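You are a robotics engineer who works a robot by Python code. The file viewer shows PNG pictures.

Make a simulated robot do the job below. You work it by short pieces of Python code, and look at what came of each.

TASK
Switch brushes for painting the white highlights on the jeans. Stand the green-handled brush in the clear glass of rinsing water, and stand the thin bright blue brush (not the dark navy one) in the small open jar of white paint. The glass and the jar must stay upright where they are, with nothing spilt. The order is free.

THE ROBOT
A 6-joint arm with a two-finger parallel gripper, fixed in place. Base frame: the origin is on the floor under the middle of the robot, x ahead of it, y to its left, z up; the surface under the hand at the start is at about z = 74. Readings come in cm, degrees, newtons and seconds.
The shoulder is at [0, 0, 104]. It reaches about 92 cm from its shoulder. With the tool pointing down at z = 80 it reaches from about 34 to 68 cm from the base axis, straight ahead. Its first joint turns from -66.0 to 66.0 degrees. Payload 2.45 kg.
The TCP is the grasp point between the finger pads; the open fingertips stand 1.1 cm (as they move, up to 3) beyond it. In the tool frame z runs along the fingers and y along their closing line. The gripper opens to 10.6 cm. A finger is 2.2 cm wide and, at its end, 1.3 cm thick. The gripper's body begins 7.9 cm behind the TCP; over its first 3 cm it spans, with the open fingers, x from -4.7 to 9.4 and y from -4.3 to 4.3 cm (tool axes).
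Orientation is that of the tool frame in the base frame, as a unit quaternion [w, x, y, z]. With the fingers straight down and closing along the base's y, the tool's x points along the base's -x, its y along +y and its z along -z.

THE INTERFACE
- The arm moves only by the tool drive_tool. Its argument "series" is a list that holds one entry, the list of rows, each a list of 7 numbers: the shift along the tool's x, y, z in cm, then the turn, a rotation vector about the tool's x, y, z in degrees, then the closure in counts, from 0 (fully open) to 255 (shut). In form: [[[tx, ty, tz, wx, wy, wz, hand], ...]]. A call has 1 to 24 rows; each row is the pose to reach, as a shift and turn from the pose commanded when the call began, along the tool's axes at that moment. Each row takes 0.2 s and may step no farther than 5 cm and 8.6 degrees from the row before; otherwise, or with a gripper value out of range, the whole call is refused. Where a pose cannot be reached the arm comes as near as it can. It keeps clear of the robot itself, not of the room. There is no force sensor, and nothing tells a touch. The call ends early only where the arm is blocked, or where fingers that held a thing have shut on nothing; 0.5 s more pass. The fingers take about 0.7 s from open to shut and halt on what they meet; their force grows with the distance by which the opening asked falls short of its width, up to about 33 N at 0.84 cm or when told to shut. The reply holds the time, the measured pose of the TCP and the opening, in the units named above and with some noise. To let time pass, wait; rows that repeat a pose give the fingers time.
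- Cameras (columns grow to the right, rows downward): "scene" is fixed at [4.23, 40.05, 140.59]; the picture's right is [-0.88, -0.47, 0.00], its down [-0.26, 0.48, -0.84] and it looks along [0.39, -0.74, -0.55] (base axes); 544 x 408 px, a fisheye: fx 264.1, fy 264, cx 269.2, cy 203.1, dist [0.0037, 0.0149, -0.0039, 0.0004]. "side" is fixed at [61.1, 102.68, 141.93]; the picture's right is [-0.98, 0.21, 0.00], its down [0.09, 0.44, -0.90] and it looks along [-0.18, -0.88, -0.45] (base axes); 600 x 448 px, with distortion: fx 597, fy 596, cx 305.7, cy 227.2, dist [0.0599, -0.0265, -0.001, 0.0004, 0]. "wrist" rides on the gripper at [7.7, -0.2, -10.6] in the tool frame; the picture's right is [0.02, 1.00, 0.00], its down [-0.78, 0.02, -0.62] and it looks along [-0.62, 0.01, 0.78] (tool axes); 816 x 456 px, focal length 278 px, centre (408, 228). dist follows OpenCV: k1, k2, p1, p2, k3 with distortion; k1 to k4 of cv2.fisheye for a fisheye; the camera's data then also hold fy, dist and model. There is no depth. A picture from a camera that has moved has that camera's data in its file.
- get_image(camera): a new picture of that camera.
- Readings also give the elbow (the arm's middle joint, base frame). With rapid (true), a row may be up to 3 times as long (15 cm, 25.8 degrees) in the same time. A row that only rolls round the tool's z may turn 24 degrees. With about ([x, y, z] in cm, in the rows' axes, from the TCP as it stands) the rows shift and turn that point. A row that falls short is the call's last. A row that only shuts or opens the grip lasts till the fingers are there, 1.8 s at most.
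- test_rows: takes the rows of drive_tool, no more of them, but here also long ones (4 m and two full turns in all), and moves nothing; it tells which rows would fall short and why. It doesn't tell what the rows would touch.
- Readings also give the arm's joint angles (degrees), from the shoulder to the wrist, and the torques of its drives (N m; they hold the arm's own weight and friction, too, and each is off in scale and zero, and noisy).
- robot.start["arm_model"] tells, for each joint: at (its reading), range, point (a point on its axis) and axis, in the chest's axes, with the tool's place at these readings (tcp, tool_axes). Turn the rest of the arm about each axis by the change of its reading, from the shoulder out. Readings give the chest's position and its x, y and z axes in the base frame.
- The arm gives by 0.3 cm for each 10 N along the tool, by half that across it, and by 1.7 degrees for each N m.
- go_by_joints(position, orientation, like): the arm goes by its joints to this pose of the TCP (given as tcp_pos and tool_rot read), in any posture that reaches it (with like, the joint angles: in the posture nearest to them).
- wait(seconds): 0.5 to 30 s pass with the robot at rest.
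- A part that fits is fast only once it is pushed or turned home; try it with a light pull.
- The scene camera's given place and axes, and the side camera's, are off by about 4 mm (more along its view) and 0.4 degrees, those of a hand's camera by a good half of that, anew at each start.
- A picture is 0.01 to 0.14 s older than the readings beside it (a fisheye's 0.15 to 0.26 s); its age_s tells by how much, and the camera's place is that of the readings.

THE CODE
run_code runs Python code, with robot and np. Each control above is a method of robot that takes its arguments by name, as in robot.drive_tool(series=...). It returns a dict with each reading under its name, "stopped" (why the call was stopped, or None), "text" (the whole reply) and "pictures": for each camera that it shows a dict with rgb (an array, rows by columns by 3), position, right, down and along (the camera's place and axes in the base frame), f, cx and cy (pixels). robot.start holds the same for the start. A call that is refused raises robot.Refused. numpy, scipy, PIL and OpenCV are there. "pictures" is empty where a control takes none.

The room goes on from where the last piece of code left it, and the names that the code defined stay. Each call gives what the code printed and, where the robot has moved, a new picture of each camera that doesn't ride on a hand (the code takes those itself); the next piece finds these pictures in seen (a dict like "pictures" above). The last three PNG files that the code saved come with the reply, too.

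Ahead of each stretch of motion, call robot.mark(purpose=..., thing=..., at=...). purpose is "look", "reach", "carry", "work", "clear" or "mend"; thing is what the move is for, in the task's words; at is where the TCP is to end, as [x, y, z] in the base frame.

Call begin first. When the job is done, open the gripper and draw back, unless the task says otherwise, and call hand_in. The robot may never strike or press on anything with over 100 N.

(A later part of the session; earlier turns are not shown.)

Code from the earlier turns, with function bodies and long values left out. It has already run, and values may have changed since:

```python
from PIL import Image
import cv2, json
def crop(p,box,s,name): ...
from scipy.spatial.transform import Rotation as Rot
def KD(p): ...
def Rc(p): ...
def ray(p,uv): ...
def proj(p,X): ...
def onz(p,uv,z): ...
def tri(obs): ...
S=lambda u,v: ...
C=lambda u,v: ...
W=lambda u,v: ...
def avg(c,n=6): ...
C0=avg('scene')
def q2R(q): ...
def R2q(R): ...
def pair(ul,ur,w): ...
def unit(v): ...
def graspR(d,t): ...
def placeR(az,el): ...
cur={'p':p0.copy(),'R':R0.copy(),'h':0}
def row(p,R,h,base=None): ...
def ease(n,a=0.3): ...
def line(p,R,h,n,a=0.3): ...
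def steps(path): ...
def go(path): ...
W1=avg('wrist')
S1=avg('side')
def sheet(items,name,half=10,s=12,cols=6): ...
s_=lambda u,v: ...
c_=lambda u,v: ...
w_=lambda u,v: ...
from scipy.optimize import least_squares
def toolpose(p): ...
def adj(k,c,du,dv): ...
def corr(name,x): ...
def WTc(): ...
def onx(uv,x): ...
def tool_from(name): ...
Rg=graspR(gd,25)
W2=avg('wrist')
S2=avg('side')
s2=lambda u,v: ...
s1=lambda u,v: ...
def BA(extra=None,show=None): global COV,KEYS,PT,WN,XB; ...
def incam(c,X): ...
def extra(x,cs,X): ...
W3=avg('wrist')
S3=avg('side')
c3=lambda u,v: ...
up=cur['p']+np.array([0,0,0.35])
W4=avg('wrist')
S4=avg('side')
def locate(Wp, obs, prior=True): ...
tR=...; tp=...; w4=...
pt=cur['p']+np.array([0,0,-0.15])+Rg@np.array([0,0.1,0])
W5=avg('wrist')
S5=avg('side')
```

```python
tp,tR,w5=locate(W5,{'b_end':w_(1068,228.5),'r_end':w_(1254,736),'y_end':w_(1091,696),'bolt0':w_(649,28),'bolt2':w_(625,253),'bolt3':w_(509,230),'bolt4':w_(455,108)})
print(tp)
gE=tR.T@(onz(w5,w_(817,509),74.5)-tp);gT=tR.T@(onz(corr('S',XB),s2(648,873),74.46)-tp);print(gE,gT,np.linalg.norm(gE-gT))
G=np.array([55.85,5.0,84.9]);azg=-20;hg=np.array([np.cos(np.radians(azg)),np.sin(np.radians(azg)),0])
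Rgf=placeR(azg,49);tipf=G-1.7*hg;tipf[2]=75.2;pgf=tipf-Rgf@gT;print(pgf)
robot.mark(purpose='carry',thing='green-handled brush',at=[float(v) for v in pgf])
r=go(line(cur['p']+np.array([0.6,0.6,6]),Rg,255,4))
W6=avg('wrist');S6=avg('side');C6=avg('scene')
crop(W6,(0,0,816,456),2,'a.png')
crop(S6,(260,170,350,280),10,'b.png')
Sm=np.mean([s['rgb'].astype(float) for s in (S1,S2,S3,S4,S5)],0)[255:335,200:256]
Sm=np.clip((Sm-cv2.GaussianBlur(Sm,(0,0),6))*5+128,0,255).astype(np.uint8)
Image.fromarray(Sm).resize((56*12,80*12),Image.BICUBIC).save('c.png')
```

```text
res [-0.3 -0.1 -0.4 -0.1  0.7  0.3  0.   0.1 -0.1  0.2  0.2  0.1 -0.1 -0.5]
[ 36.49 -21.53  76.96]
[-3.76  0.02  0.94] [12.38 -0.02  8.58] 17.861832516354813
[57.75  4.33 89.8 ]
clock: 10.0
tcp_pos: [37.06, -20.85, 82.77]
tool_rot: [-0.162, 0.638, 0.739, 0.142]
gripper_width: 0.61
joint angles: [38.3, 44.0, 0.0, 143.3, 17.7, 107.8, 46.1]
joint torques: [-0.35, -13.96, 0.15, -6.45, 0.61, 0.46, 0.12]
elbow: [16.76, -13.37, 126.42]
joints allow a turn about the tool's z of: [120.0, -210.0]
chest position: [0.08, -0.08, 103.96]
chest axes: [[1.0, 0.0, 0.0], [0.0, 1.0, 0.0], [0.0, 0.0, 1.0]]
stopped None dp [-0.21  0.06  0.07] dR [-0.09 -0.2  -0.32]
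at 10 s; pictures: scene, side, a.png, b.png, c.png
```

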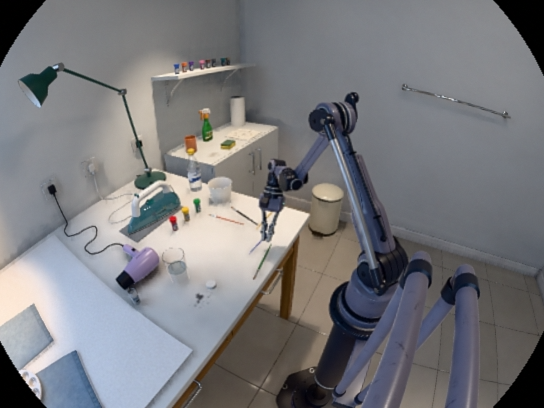

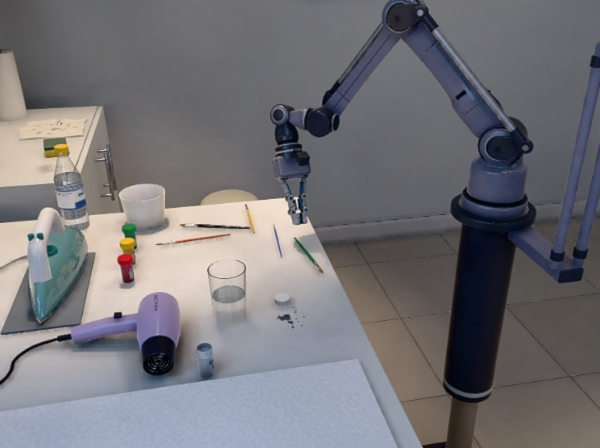

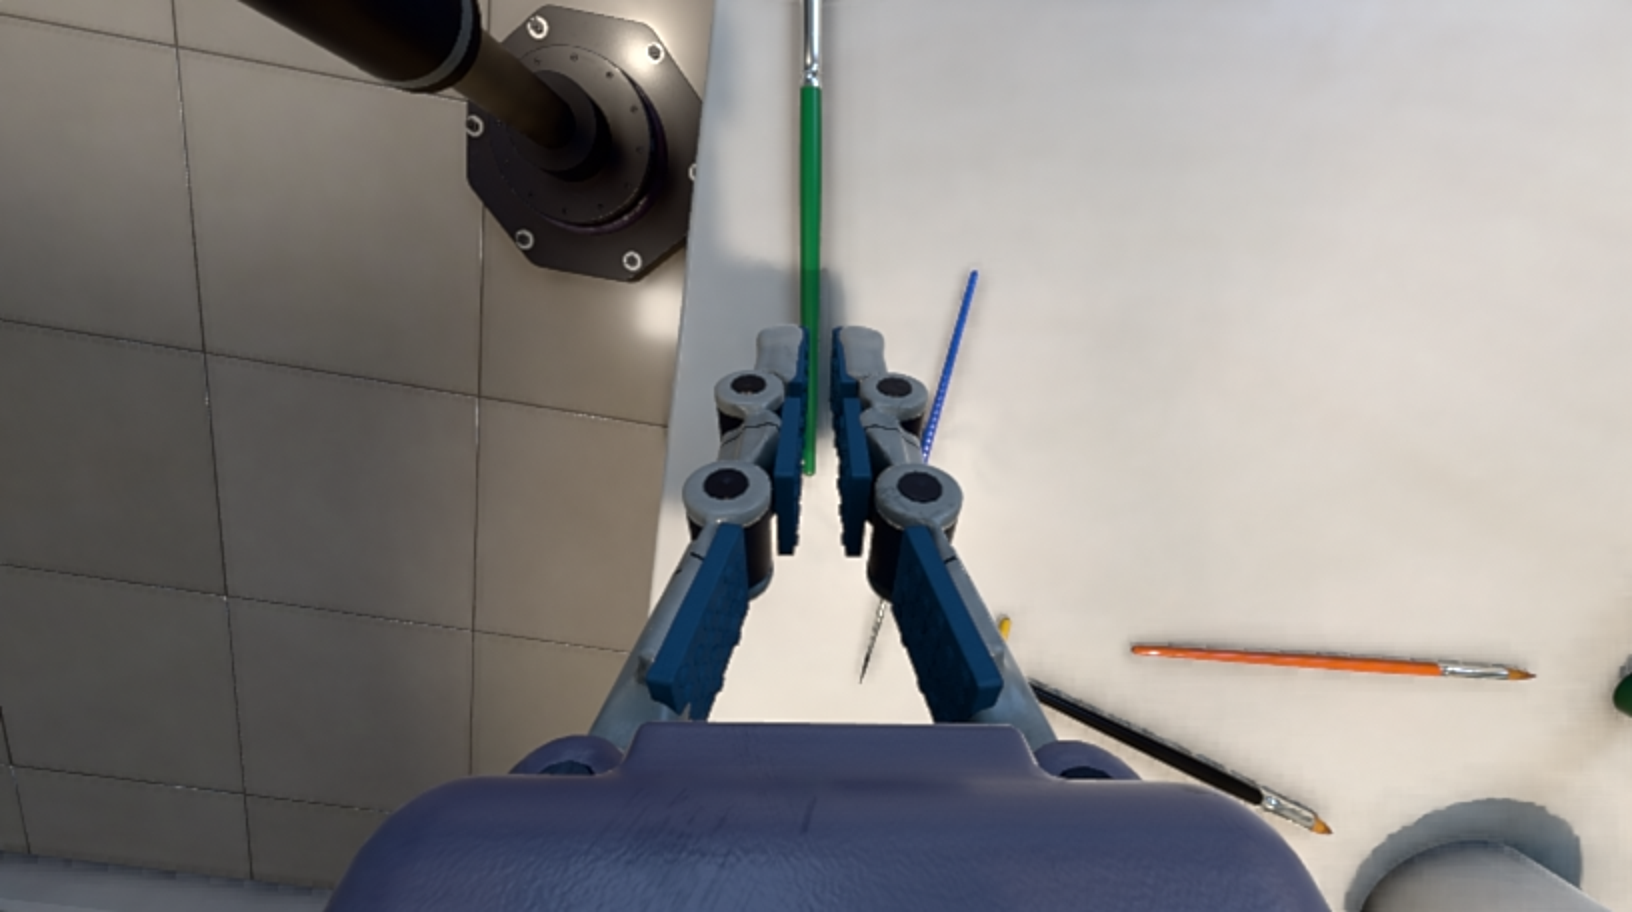

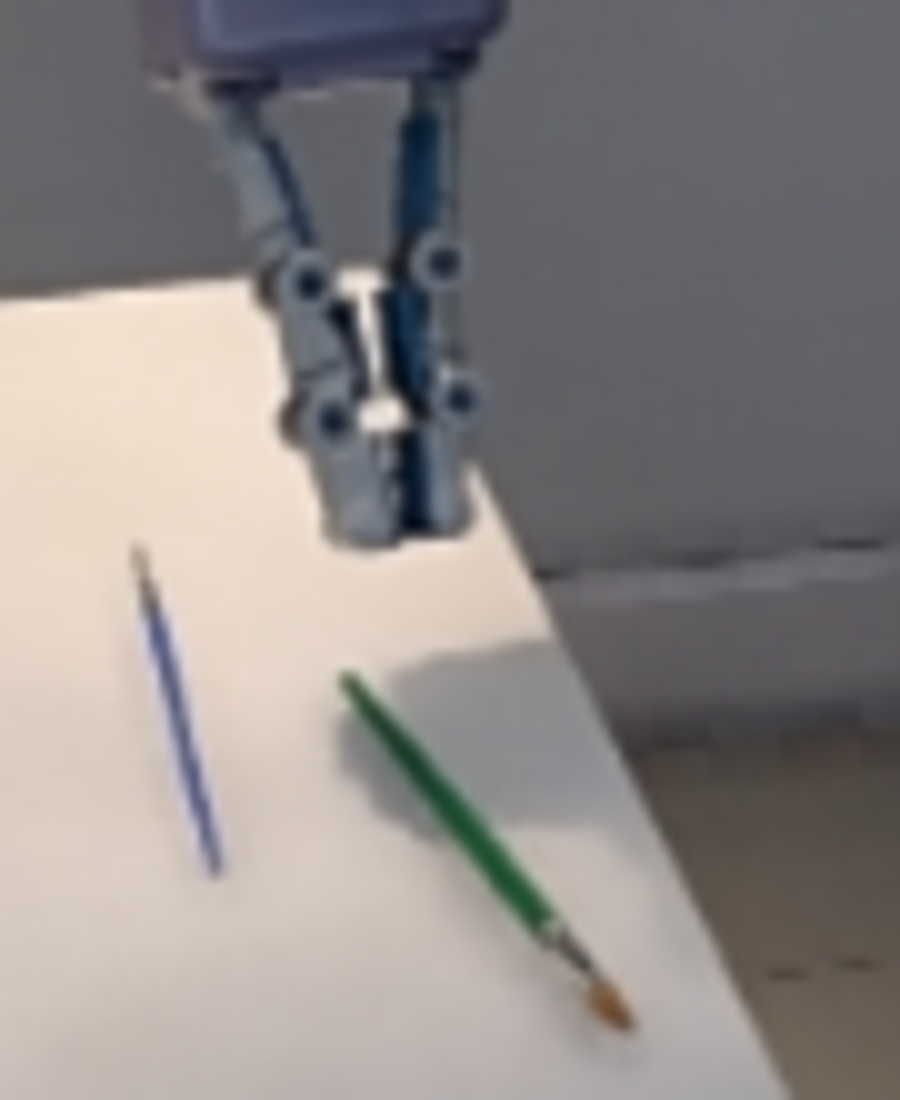

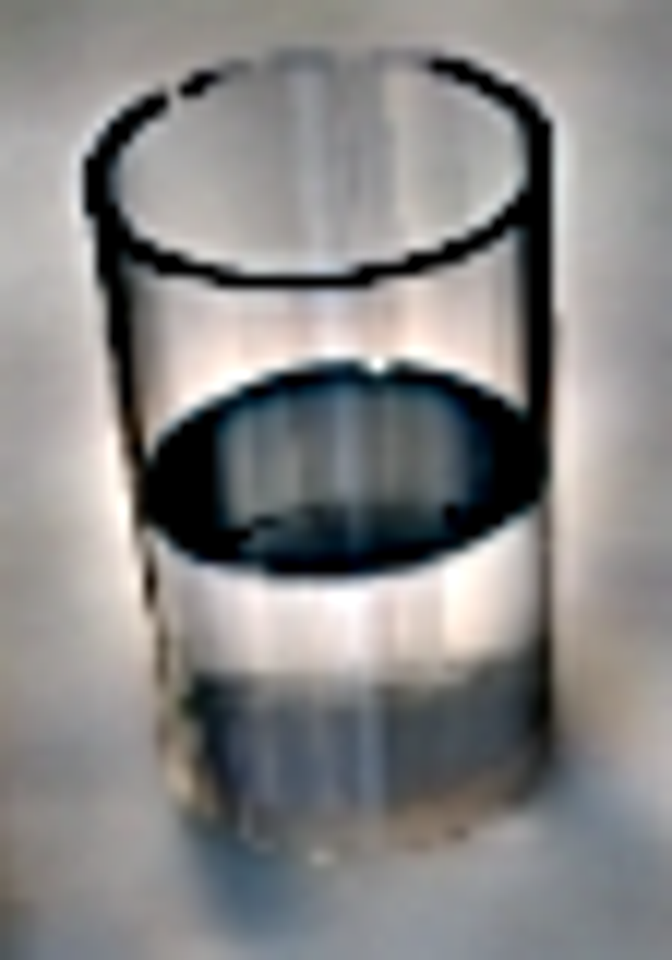

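```python
W7=avg('wrist');S7=avg('side');C7=avg('scene')
a=[Image.fromarray(s['rgb']).crop((335,140,490,370)).resize((155*3,230*3),Image.BICUBIC) for s in (W3,W5,W6,W7)]
o=Image.new('RGB',(465*4,690));[o.paste(i,(465*k,0)) for k,i in enumerate(a)];o.save('a.png')
crop(W7,(340,140,480,270),9,'c.png')
a=[Image.fromarray(s['rgb']).crop((240,205,290,285)).resize((500,800),Image.BICUBIC) for s in (C0,C6,C7)]
o=Image.new('RGB',(1500,800));[o.paste(i,(500*k,0)) for k,i in enumerate(a)];o.save('b.png')
print(cur['h'],[w[2] for w in line(cur['p'],Rg,255,4)])
print(W7['position'],W6['position'],W7['age_s'])
```

```text
255 [np.float64(255.0), np.float64(255.0), np.float64(255.0), np.float64(255.0)]
[ 36.41 -18.56  95.54] [ 36.41 -18.56  95.54] 0.034
at 10 s; pictures: a.png, c.png, b.png
```

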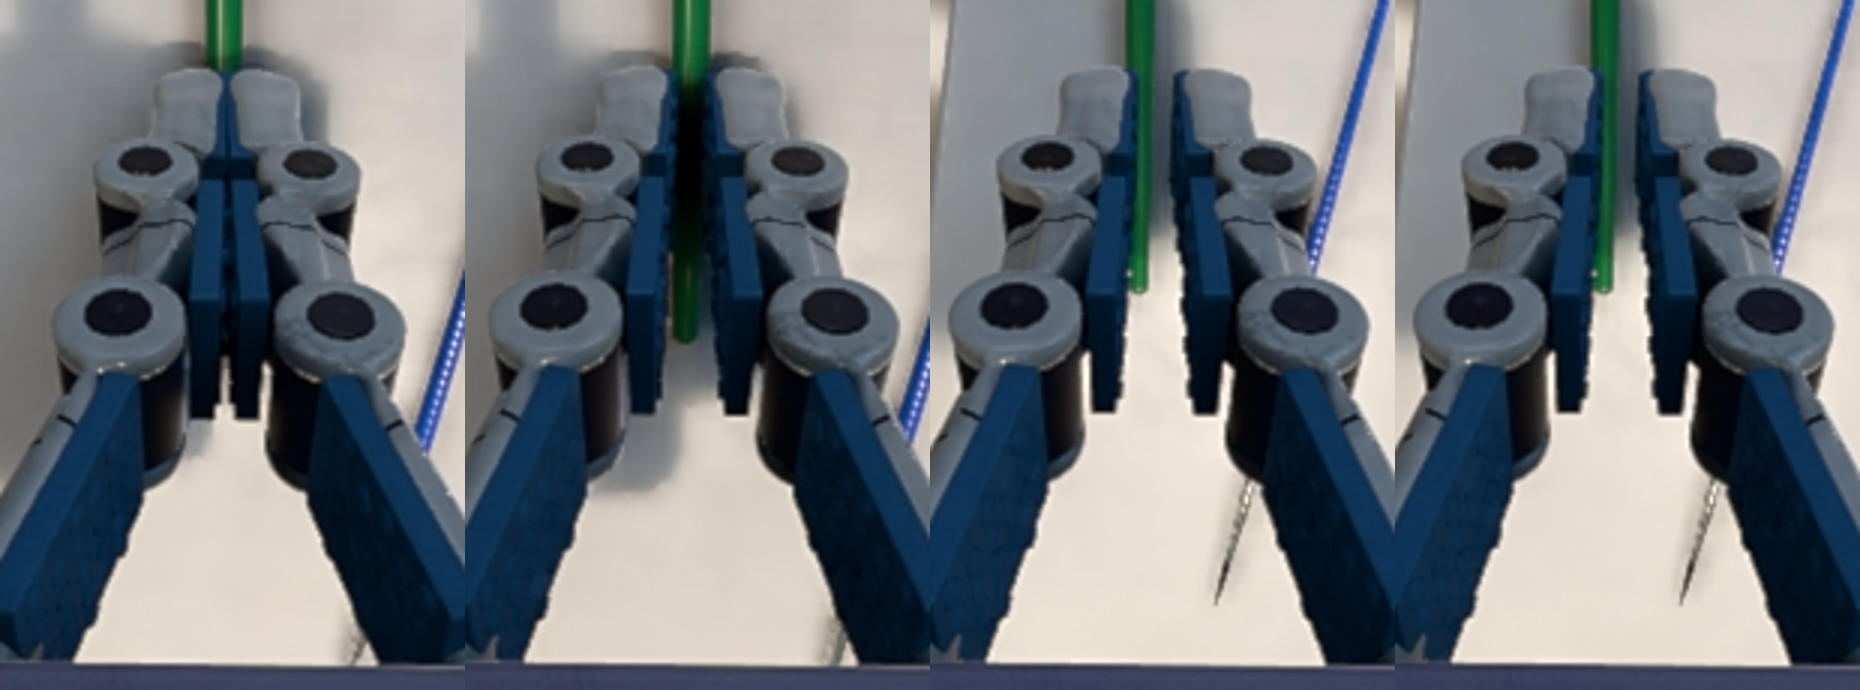

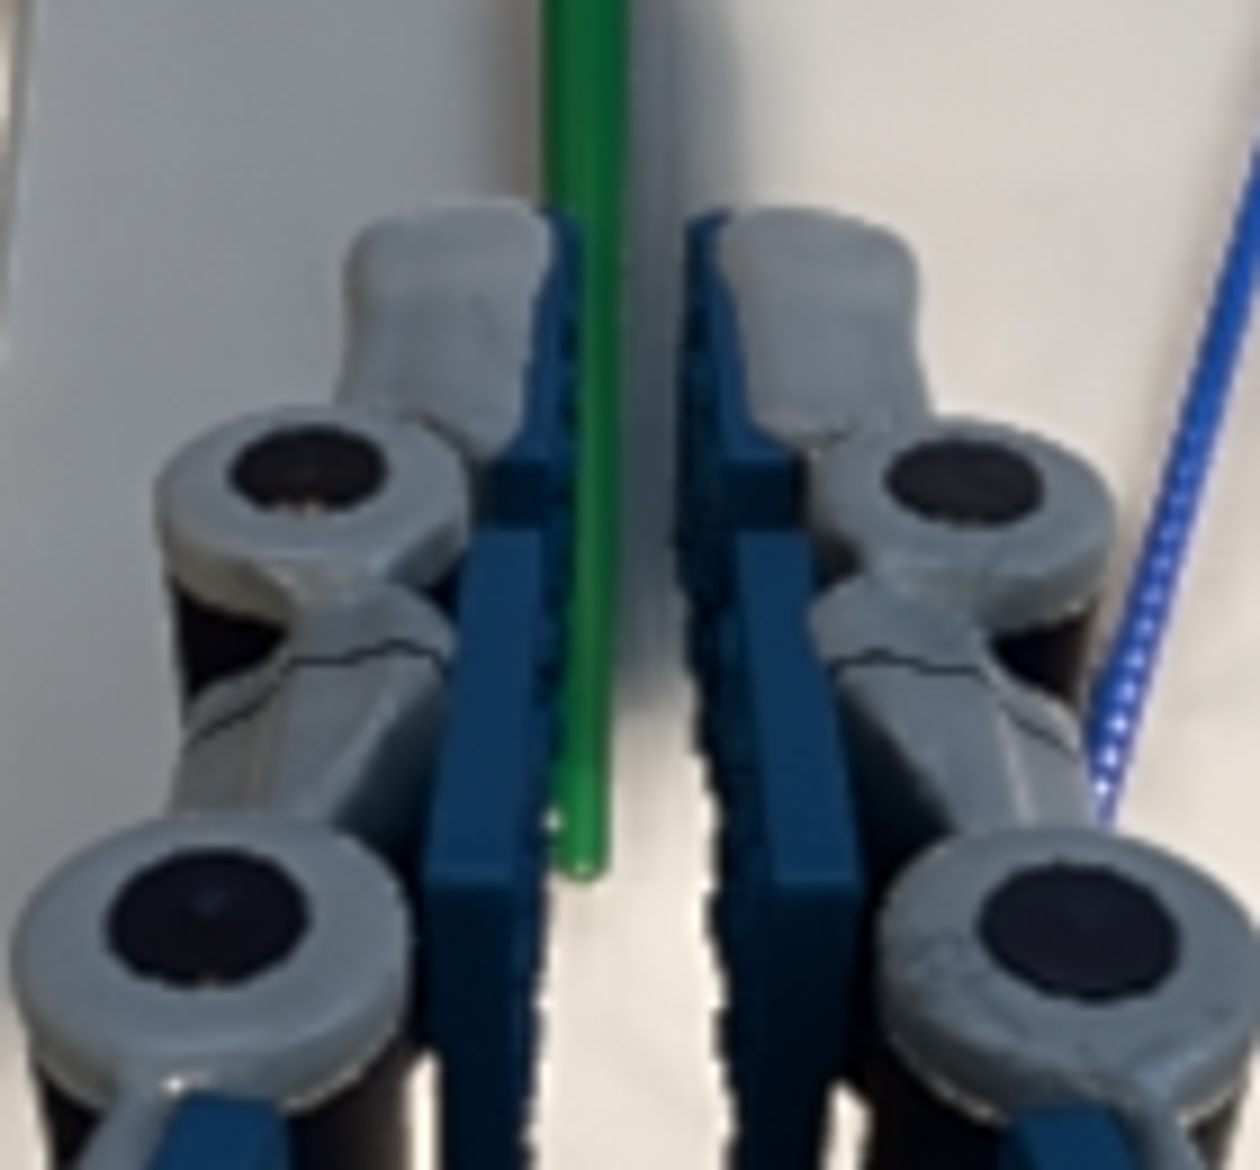

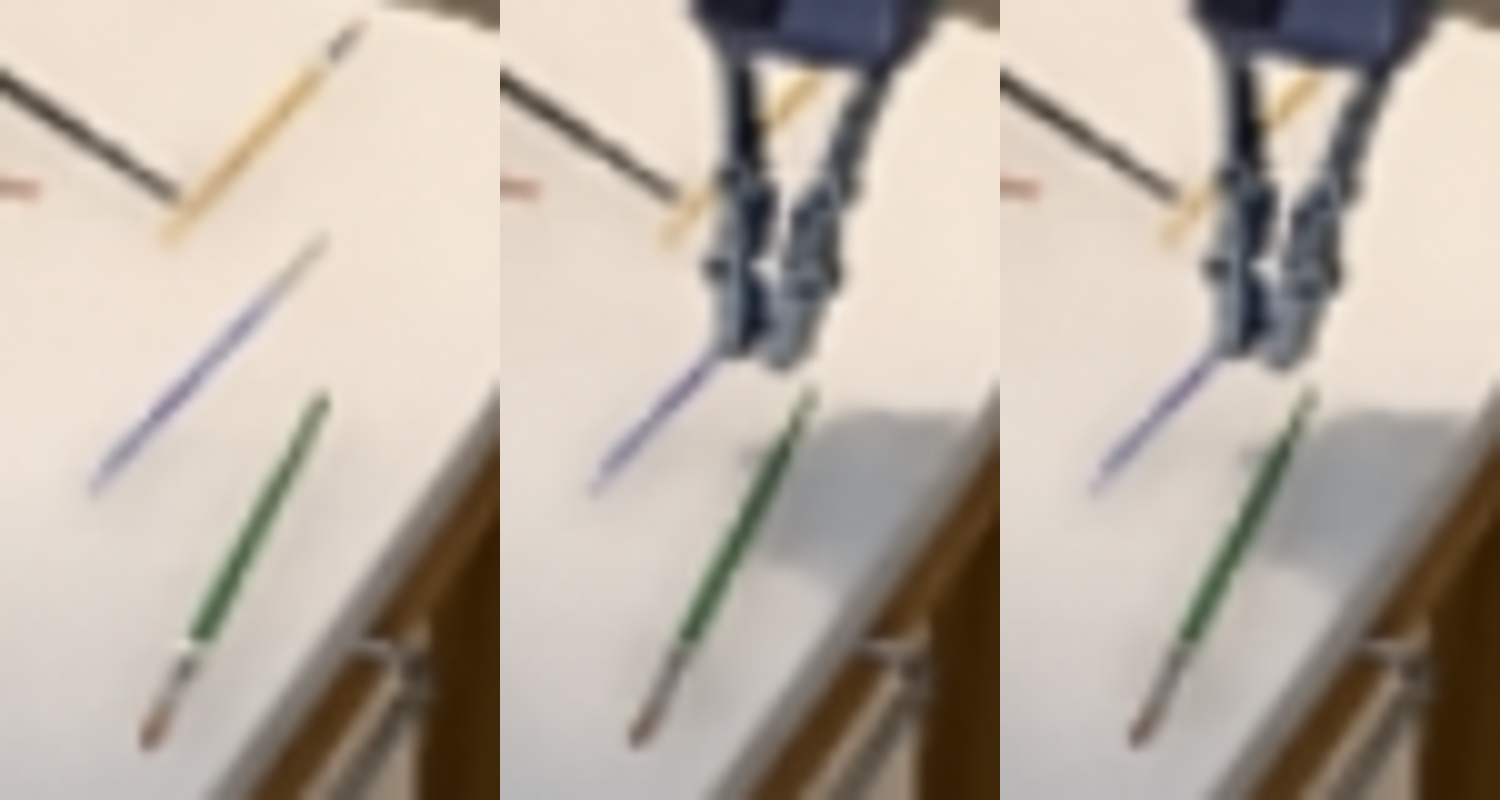

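```python
def capw(p):
    im=p['rgb'].astype(float).sum(2)[183:200,335:490]
    sat=p['rgb'][183:200,335:490].astype(float); m=(im<150)&(np.abs(sat[...,2]-sat[...,0])<22)&(np.abs(sat[...,1]-sat[...,0])<8)
    m=cv2.morphologyEx(m.astype(np.uint8),cv2.MORPH_OPEN,np.ones((4,4),np.uint8))
    n,l,st,c=cv2.connectedComponentsWithStats(m);k=[i for i in range(1,n) if st[i,4]>60 and st[i,2]>13]
    u=sorted(c[k,0]);return round((u[-1]-u[0]-58.9)/23.25,3) if len(u)>1 else None
print([capw(w) for w in (W1,W2,W3,W4,W5,W6)])
r=robot.wait(seconds=0.5);print(r['text'])
print([capw(robot.get_image(camera='wrist')['pictures']['wrist']) for i in range(4)])
```

```text
[np.float64(2.994), np.float64(1.899), np.float64(-0.174), np.float64(1.703), np.float64(0.487), np.float64(0.605)]
clock: 10.5
tcp_pos: [37.07, -20.82, 82.77]
tool_rot: [-0.162, 0.638, 0.739, 0.142]
gripper_width: 0.01
joint angles: [38.2, 44.0, 0.0, 143.3, 17.7, 107.8, 46.2]
joint torques: [-0.11, -13.67, -0.15, -6.58, 0.49, 0.42, 0.06]
elbow: [16.76, -13.37, 126.42]
chest position: [0.08, -0.08, 103.96]
chest axes: [[1.0, 0.0, 0.0], [0.0, 1.0, 0.0], [0.0, 0.0, 1.0]]
[np.float64(-0.158), np.float64(-0.155), np.float64(-0.151), np.float64(-0.143)]
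at 10 s; pictures: scene, side
```

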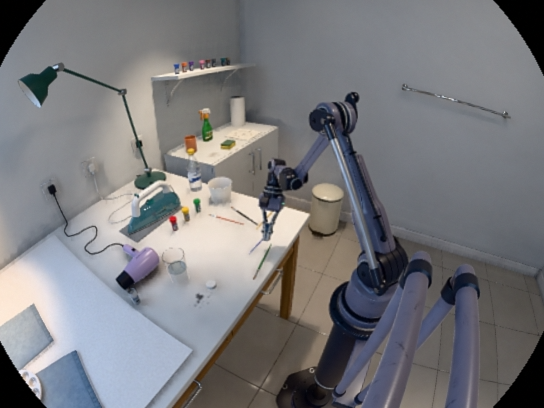

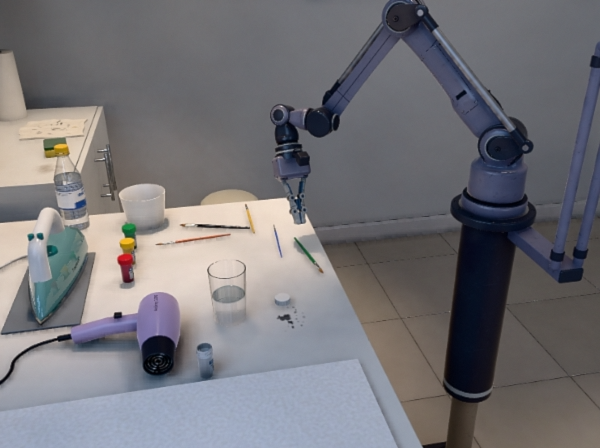

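```python
tp,tR,w7=locate(W7,{'b_end':w_(975,269),'b_tip':w_(861,684),'r_end':w_(1131,650),'r_tip':w_(1537,676),'k_tip':w_(1333,834),'y_end':w_(1007,618),'bolt0':w_(654,52),'bolt2':w_(632,261),'bolt3':w_(524,240),'bolt4':w_(474,125)})
off=tp-cur['p'];print(tp,off)
e=onz(w7,w_(809,475),74.5);f=onz(w7,w_(811.5,87),74.6);gd=unit((f-e)*[1,1,0]);print(e,f,np.linalg.norm(f-e),gd,Rg[:,0])
Rg=graspR(gd,25)
gp=e+gd*3.4;gp[2]=73.97
pg=gp-Rg@np.array([-1.1,0,2.88]);pg[:2]-=off[:2];pg[2]=76.72;print(pg)
robot.mark(purpose='mend',thing='green-handled brush',at=[float(v) for v in pg])
path=[(p,R,212) for p,R,h in line(pg,Rg,212,6,a=.45)]
r=go(path+[(pg,Rg,212),(pg,Rg,255),(pg,Rg,255),(pg,Rg,255),(pg,Rg,255)])
W8=avg('wrist');S8=avg('side');print(capw(W8))
crop(W8,(0,0,816,456),2,'a.png')
crop(W8,(340,140,480,270),9,'c.png')
crop(S8,(270,200,340,280),12,'b.png')
```

```text
res [ 0.1  0.2 -0.4  0.   0.4 -0.3  0.   0.1 -0.  -0.1 -0.  -0.1  0.2 -0.1
 -0.1  0.   0.1 -0.1 -0.2  0.2]
[ 37.13 -20.87  82.72] [-0.14  0.05  0.02]
[ 37.42 -24.45  74.5 ] [ 35.32 -11.14  74.6 ] 13.473172141494993 [-0.16  0.99  0.  ] [-0.14  0.9   0.42]
[ 37.07 -21.35  76.72]
clock: 13.1
tcp_pos: [36.79, -21.46, 77.14]
tool_rot: [-0.164, 0.635, 0.741, 0.14]
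gripper_width: 0.6
joint angles: [38.8, 53.3, 0.0, 150.6, 17.3, 108.3, 45.2]
joint torques: [-0.16, -13.66, 0.11, -5.18, 0.15, 0.41, 0.07]
elbow: [19.47, -15.77, 122.62]
joints allow a turn about the tool's z of: [120.0, -210.0]
chest position: [0.08, -0.08, 103.96]
chest axes: [[1.0, 0.0, 0.0], [0.0, 1.0, 0.0], [0.0, 0.0, 1.0]]
stopped None dp [-0.28 -0.11  0.42] dR [-0.09  0.03 -0.17]
0.487
at 13 s; pictures: scene, side, a.png, c.png, b.png
```

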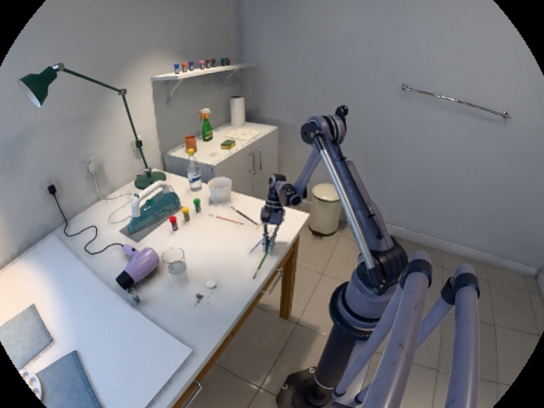

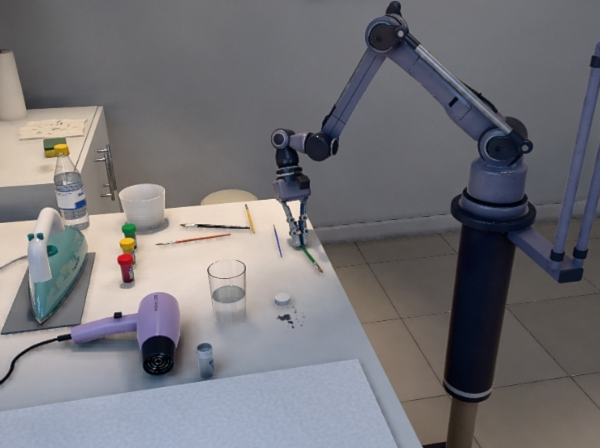

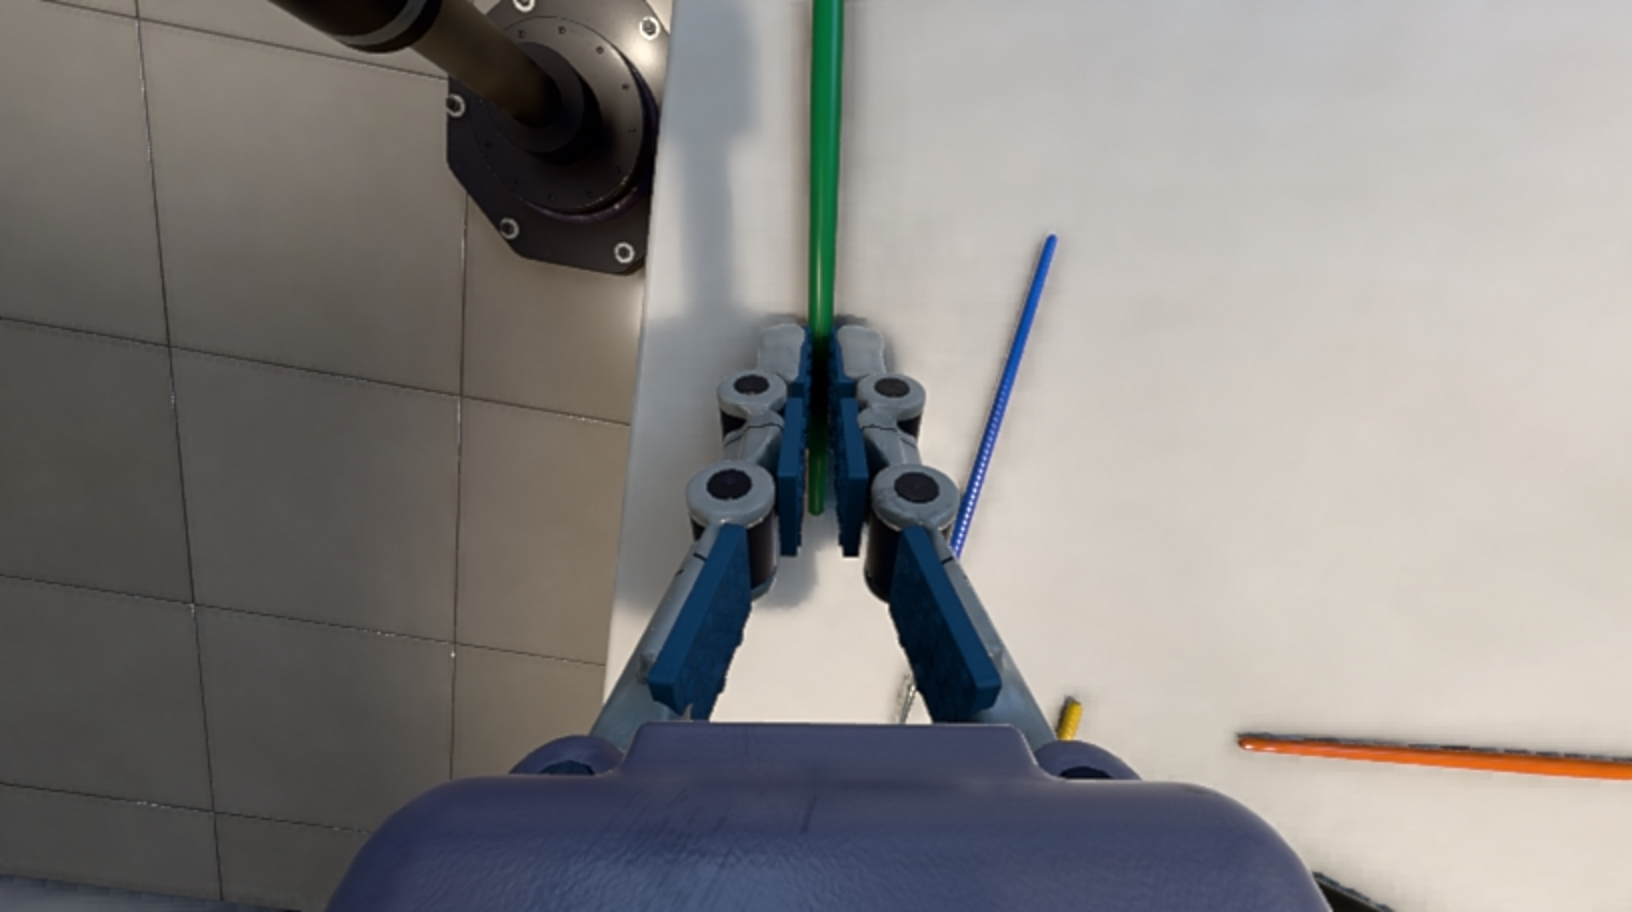

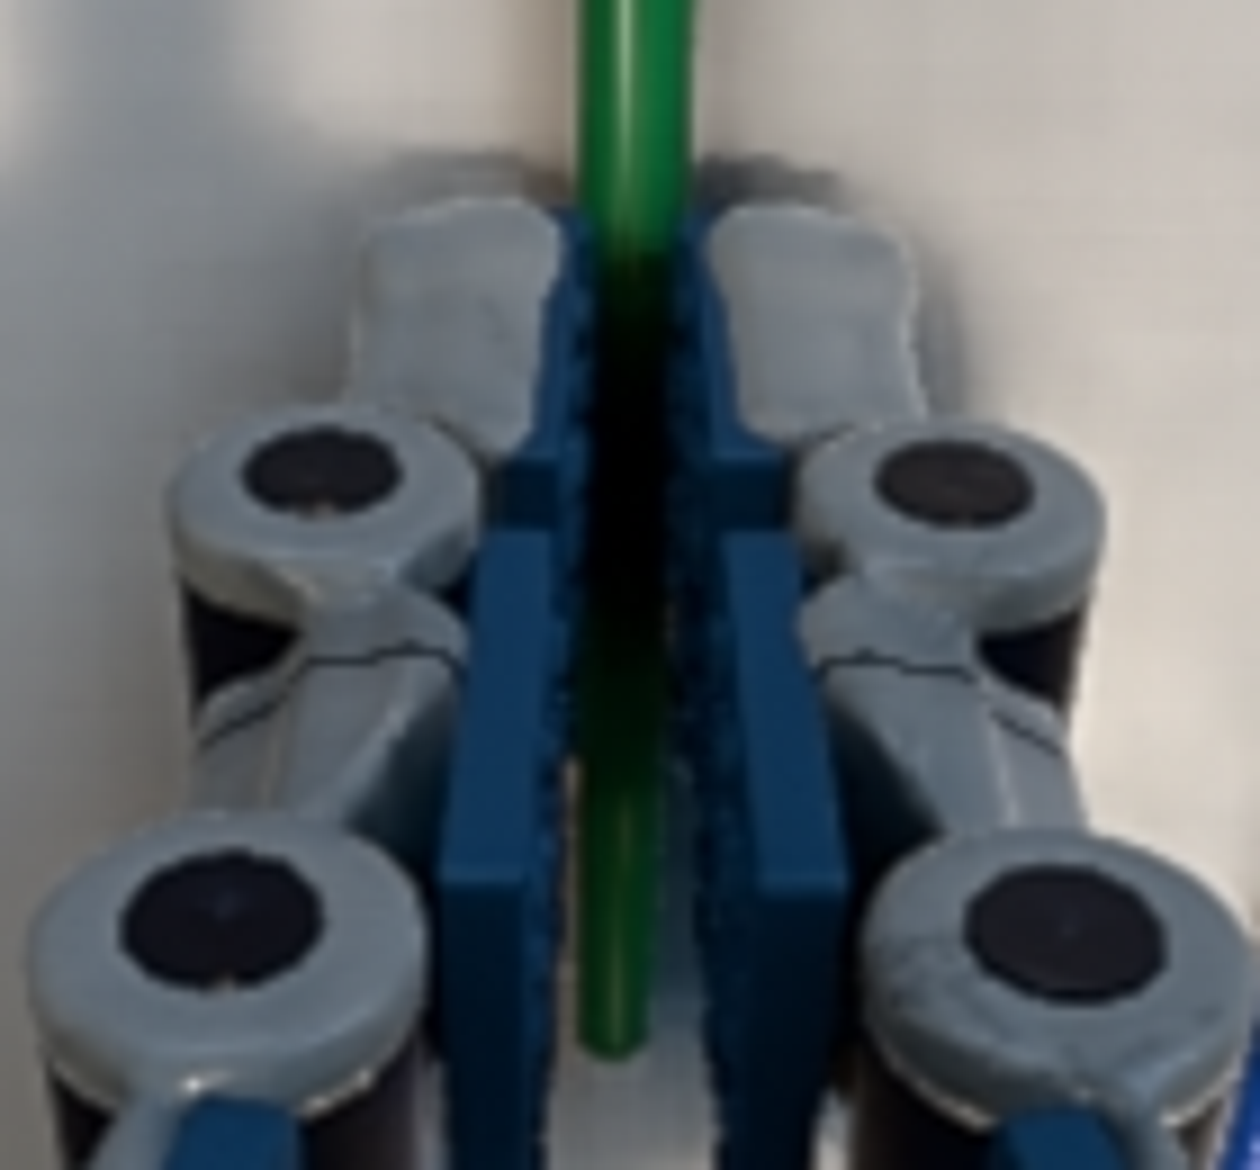

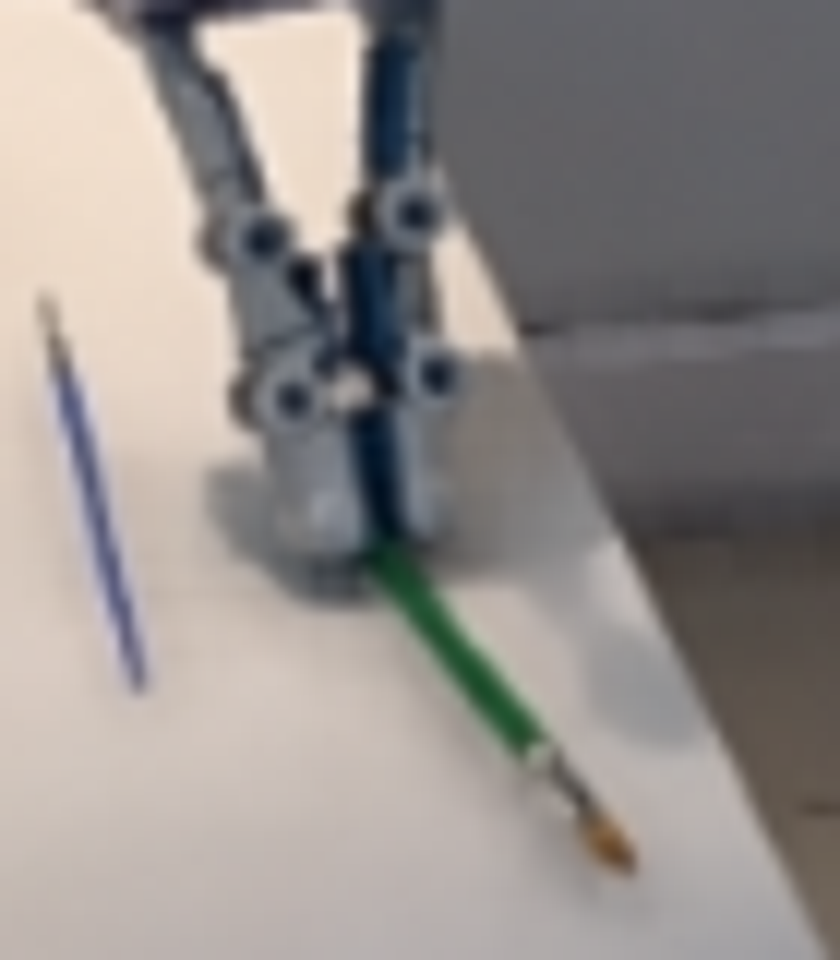

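```python
r=robot.wait(seconds=0.5);print(r['text'])
print([capw(robot.get_image(camera='wrist')['pictures']['wrist']) for i in range(4)])
```

```text
clock: 13.6
tcp_pos: [36.79, -21.46, 77.14]
tool_rot: [-0.164, 0.635, 0.741, 0.14]
gripper_width: 0.6
joint angles: [38.8, 53.3, 0.0, 150.6, 17.3, 108.3, 45.2]
joint torques: [-0.06, -13.57, 0.19, -5.31, 0.08, 0.4, 0.06]
elbow: [19.47, -15.77, 122.62]
chest position: [0.08, -0.08, 103.96]
chest axes: [[1.0, 0.0, 0.0], [0.0, 1.0, 0.0], [0.0, 0.0, 1.0]]
[np.float64(0.491), np.float64(0.507), np.float64(0.489), np.float64(0.49)]
at 14 s; pictures: scene, side
```

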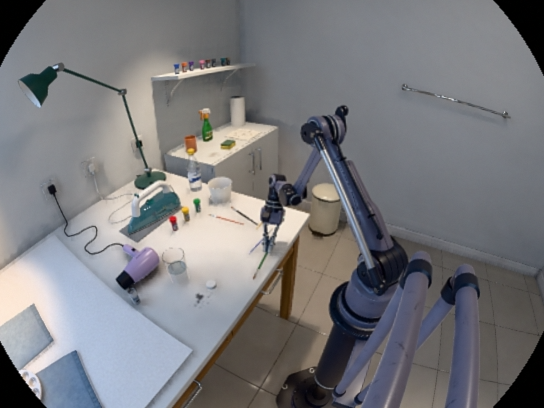

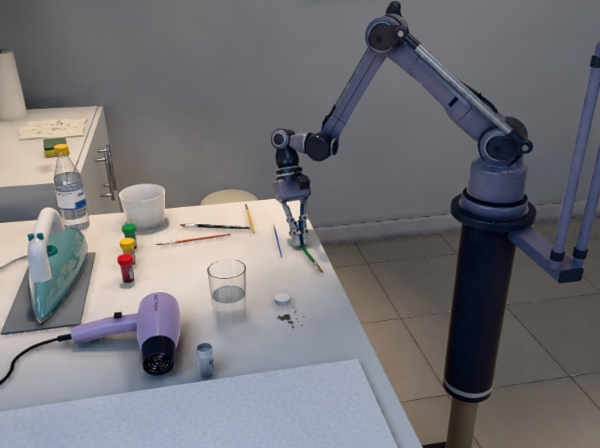

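```python
robot.mark(purpose='carry',thing='green-handled brush',at=[float(v) for v in pgf])
r=go(line(cur['p']+np.array([0,0,1.3]),Rg,255,3))
W9=avg('wrist');S9=avg('side');print(capw(W9))
crop(W9,(0,0,816,456),2,'a.png')
crop(W9,(340,140,480,270),9,'c.png')
crop(S9,(270,200,340,280),12,'b.png')
```

```text
clock: 14.7
tcp_pos: [36.83, -21.33, 78.18]
tool_rot: [-0.166, 0.635, 0.742, 0.138]
gripper_width: 0.6
joint angles: [38.7, 51.4, 0.0, 149.2, 17.2, 108.3, 45.2]
joint torques: [-0.33, -14.63, 0.28, -6.06, 0.59, 0.38, 0.11]
elbow: [18.92, -15.21, 123.19]
joints allow a turn about the tool's z of: [120.0, -210.0]
chest position: [0.08, -0.08, 103.96]
chest axes: [[1.0, 0.0, 0.0], [0.0, 1.0, 0.0], [0.0, 0.0, 1.0]]
stopped None dp [-0.24  0.02  0.16] dR [-0.13  0.33 -0.03]
0.487
at 15 s; pictures: scene, side, a.png, c.png, b.png
```

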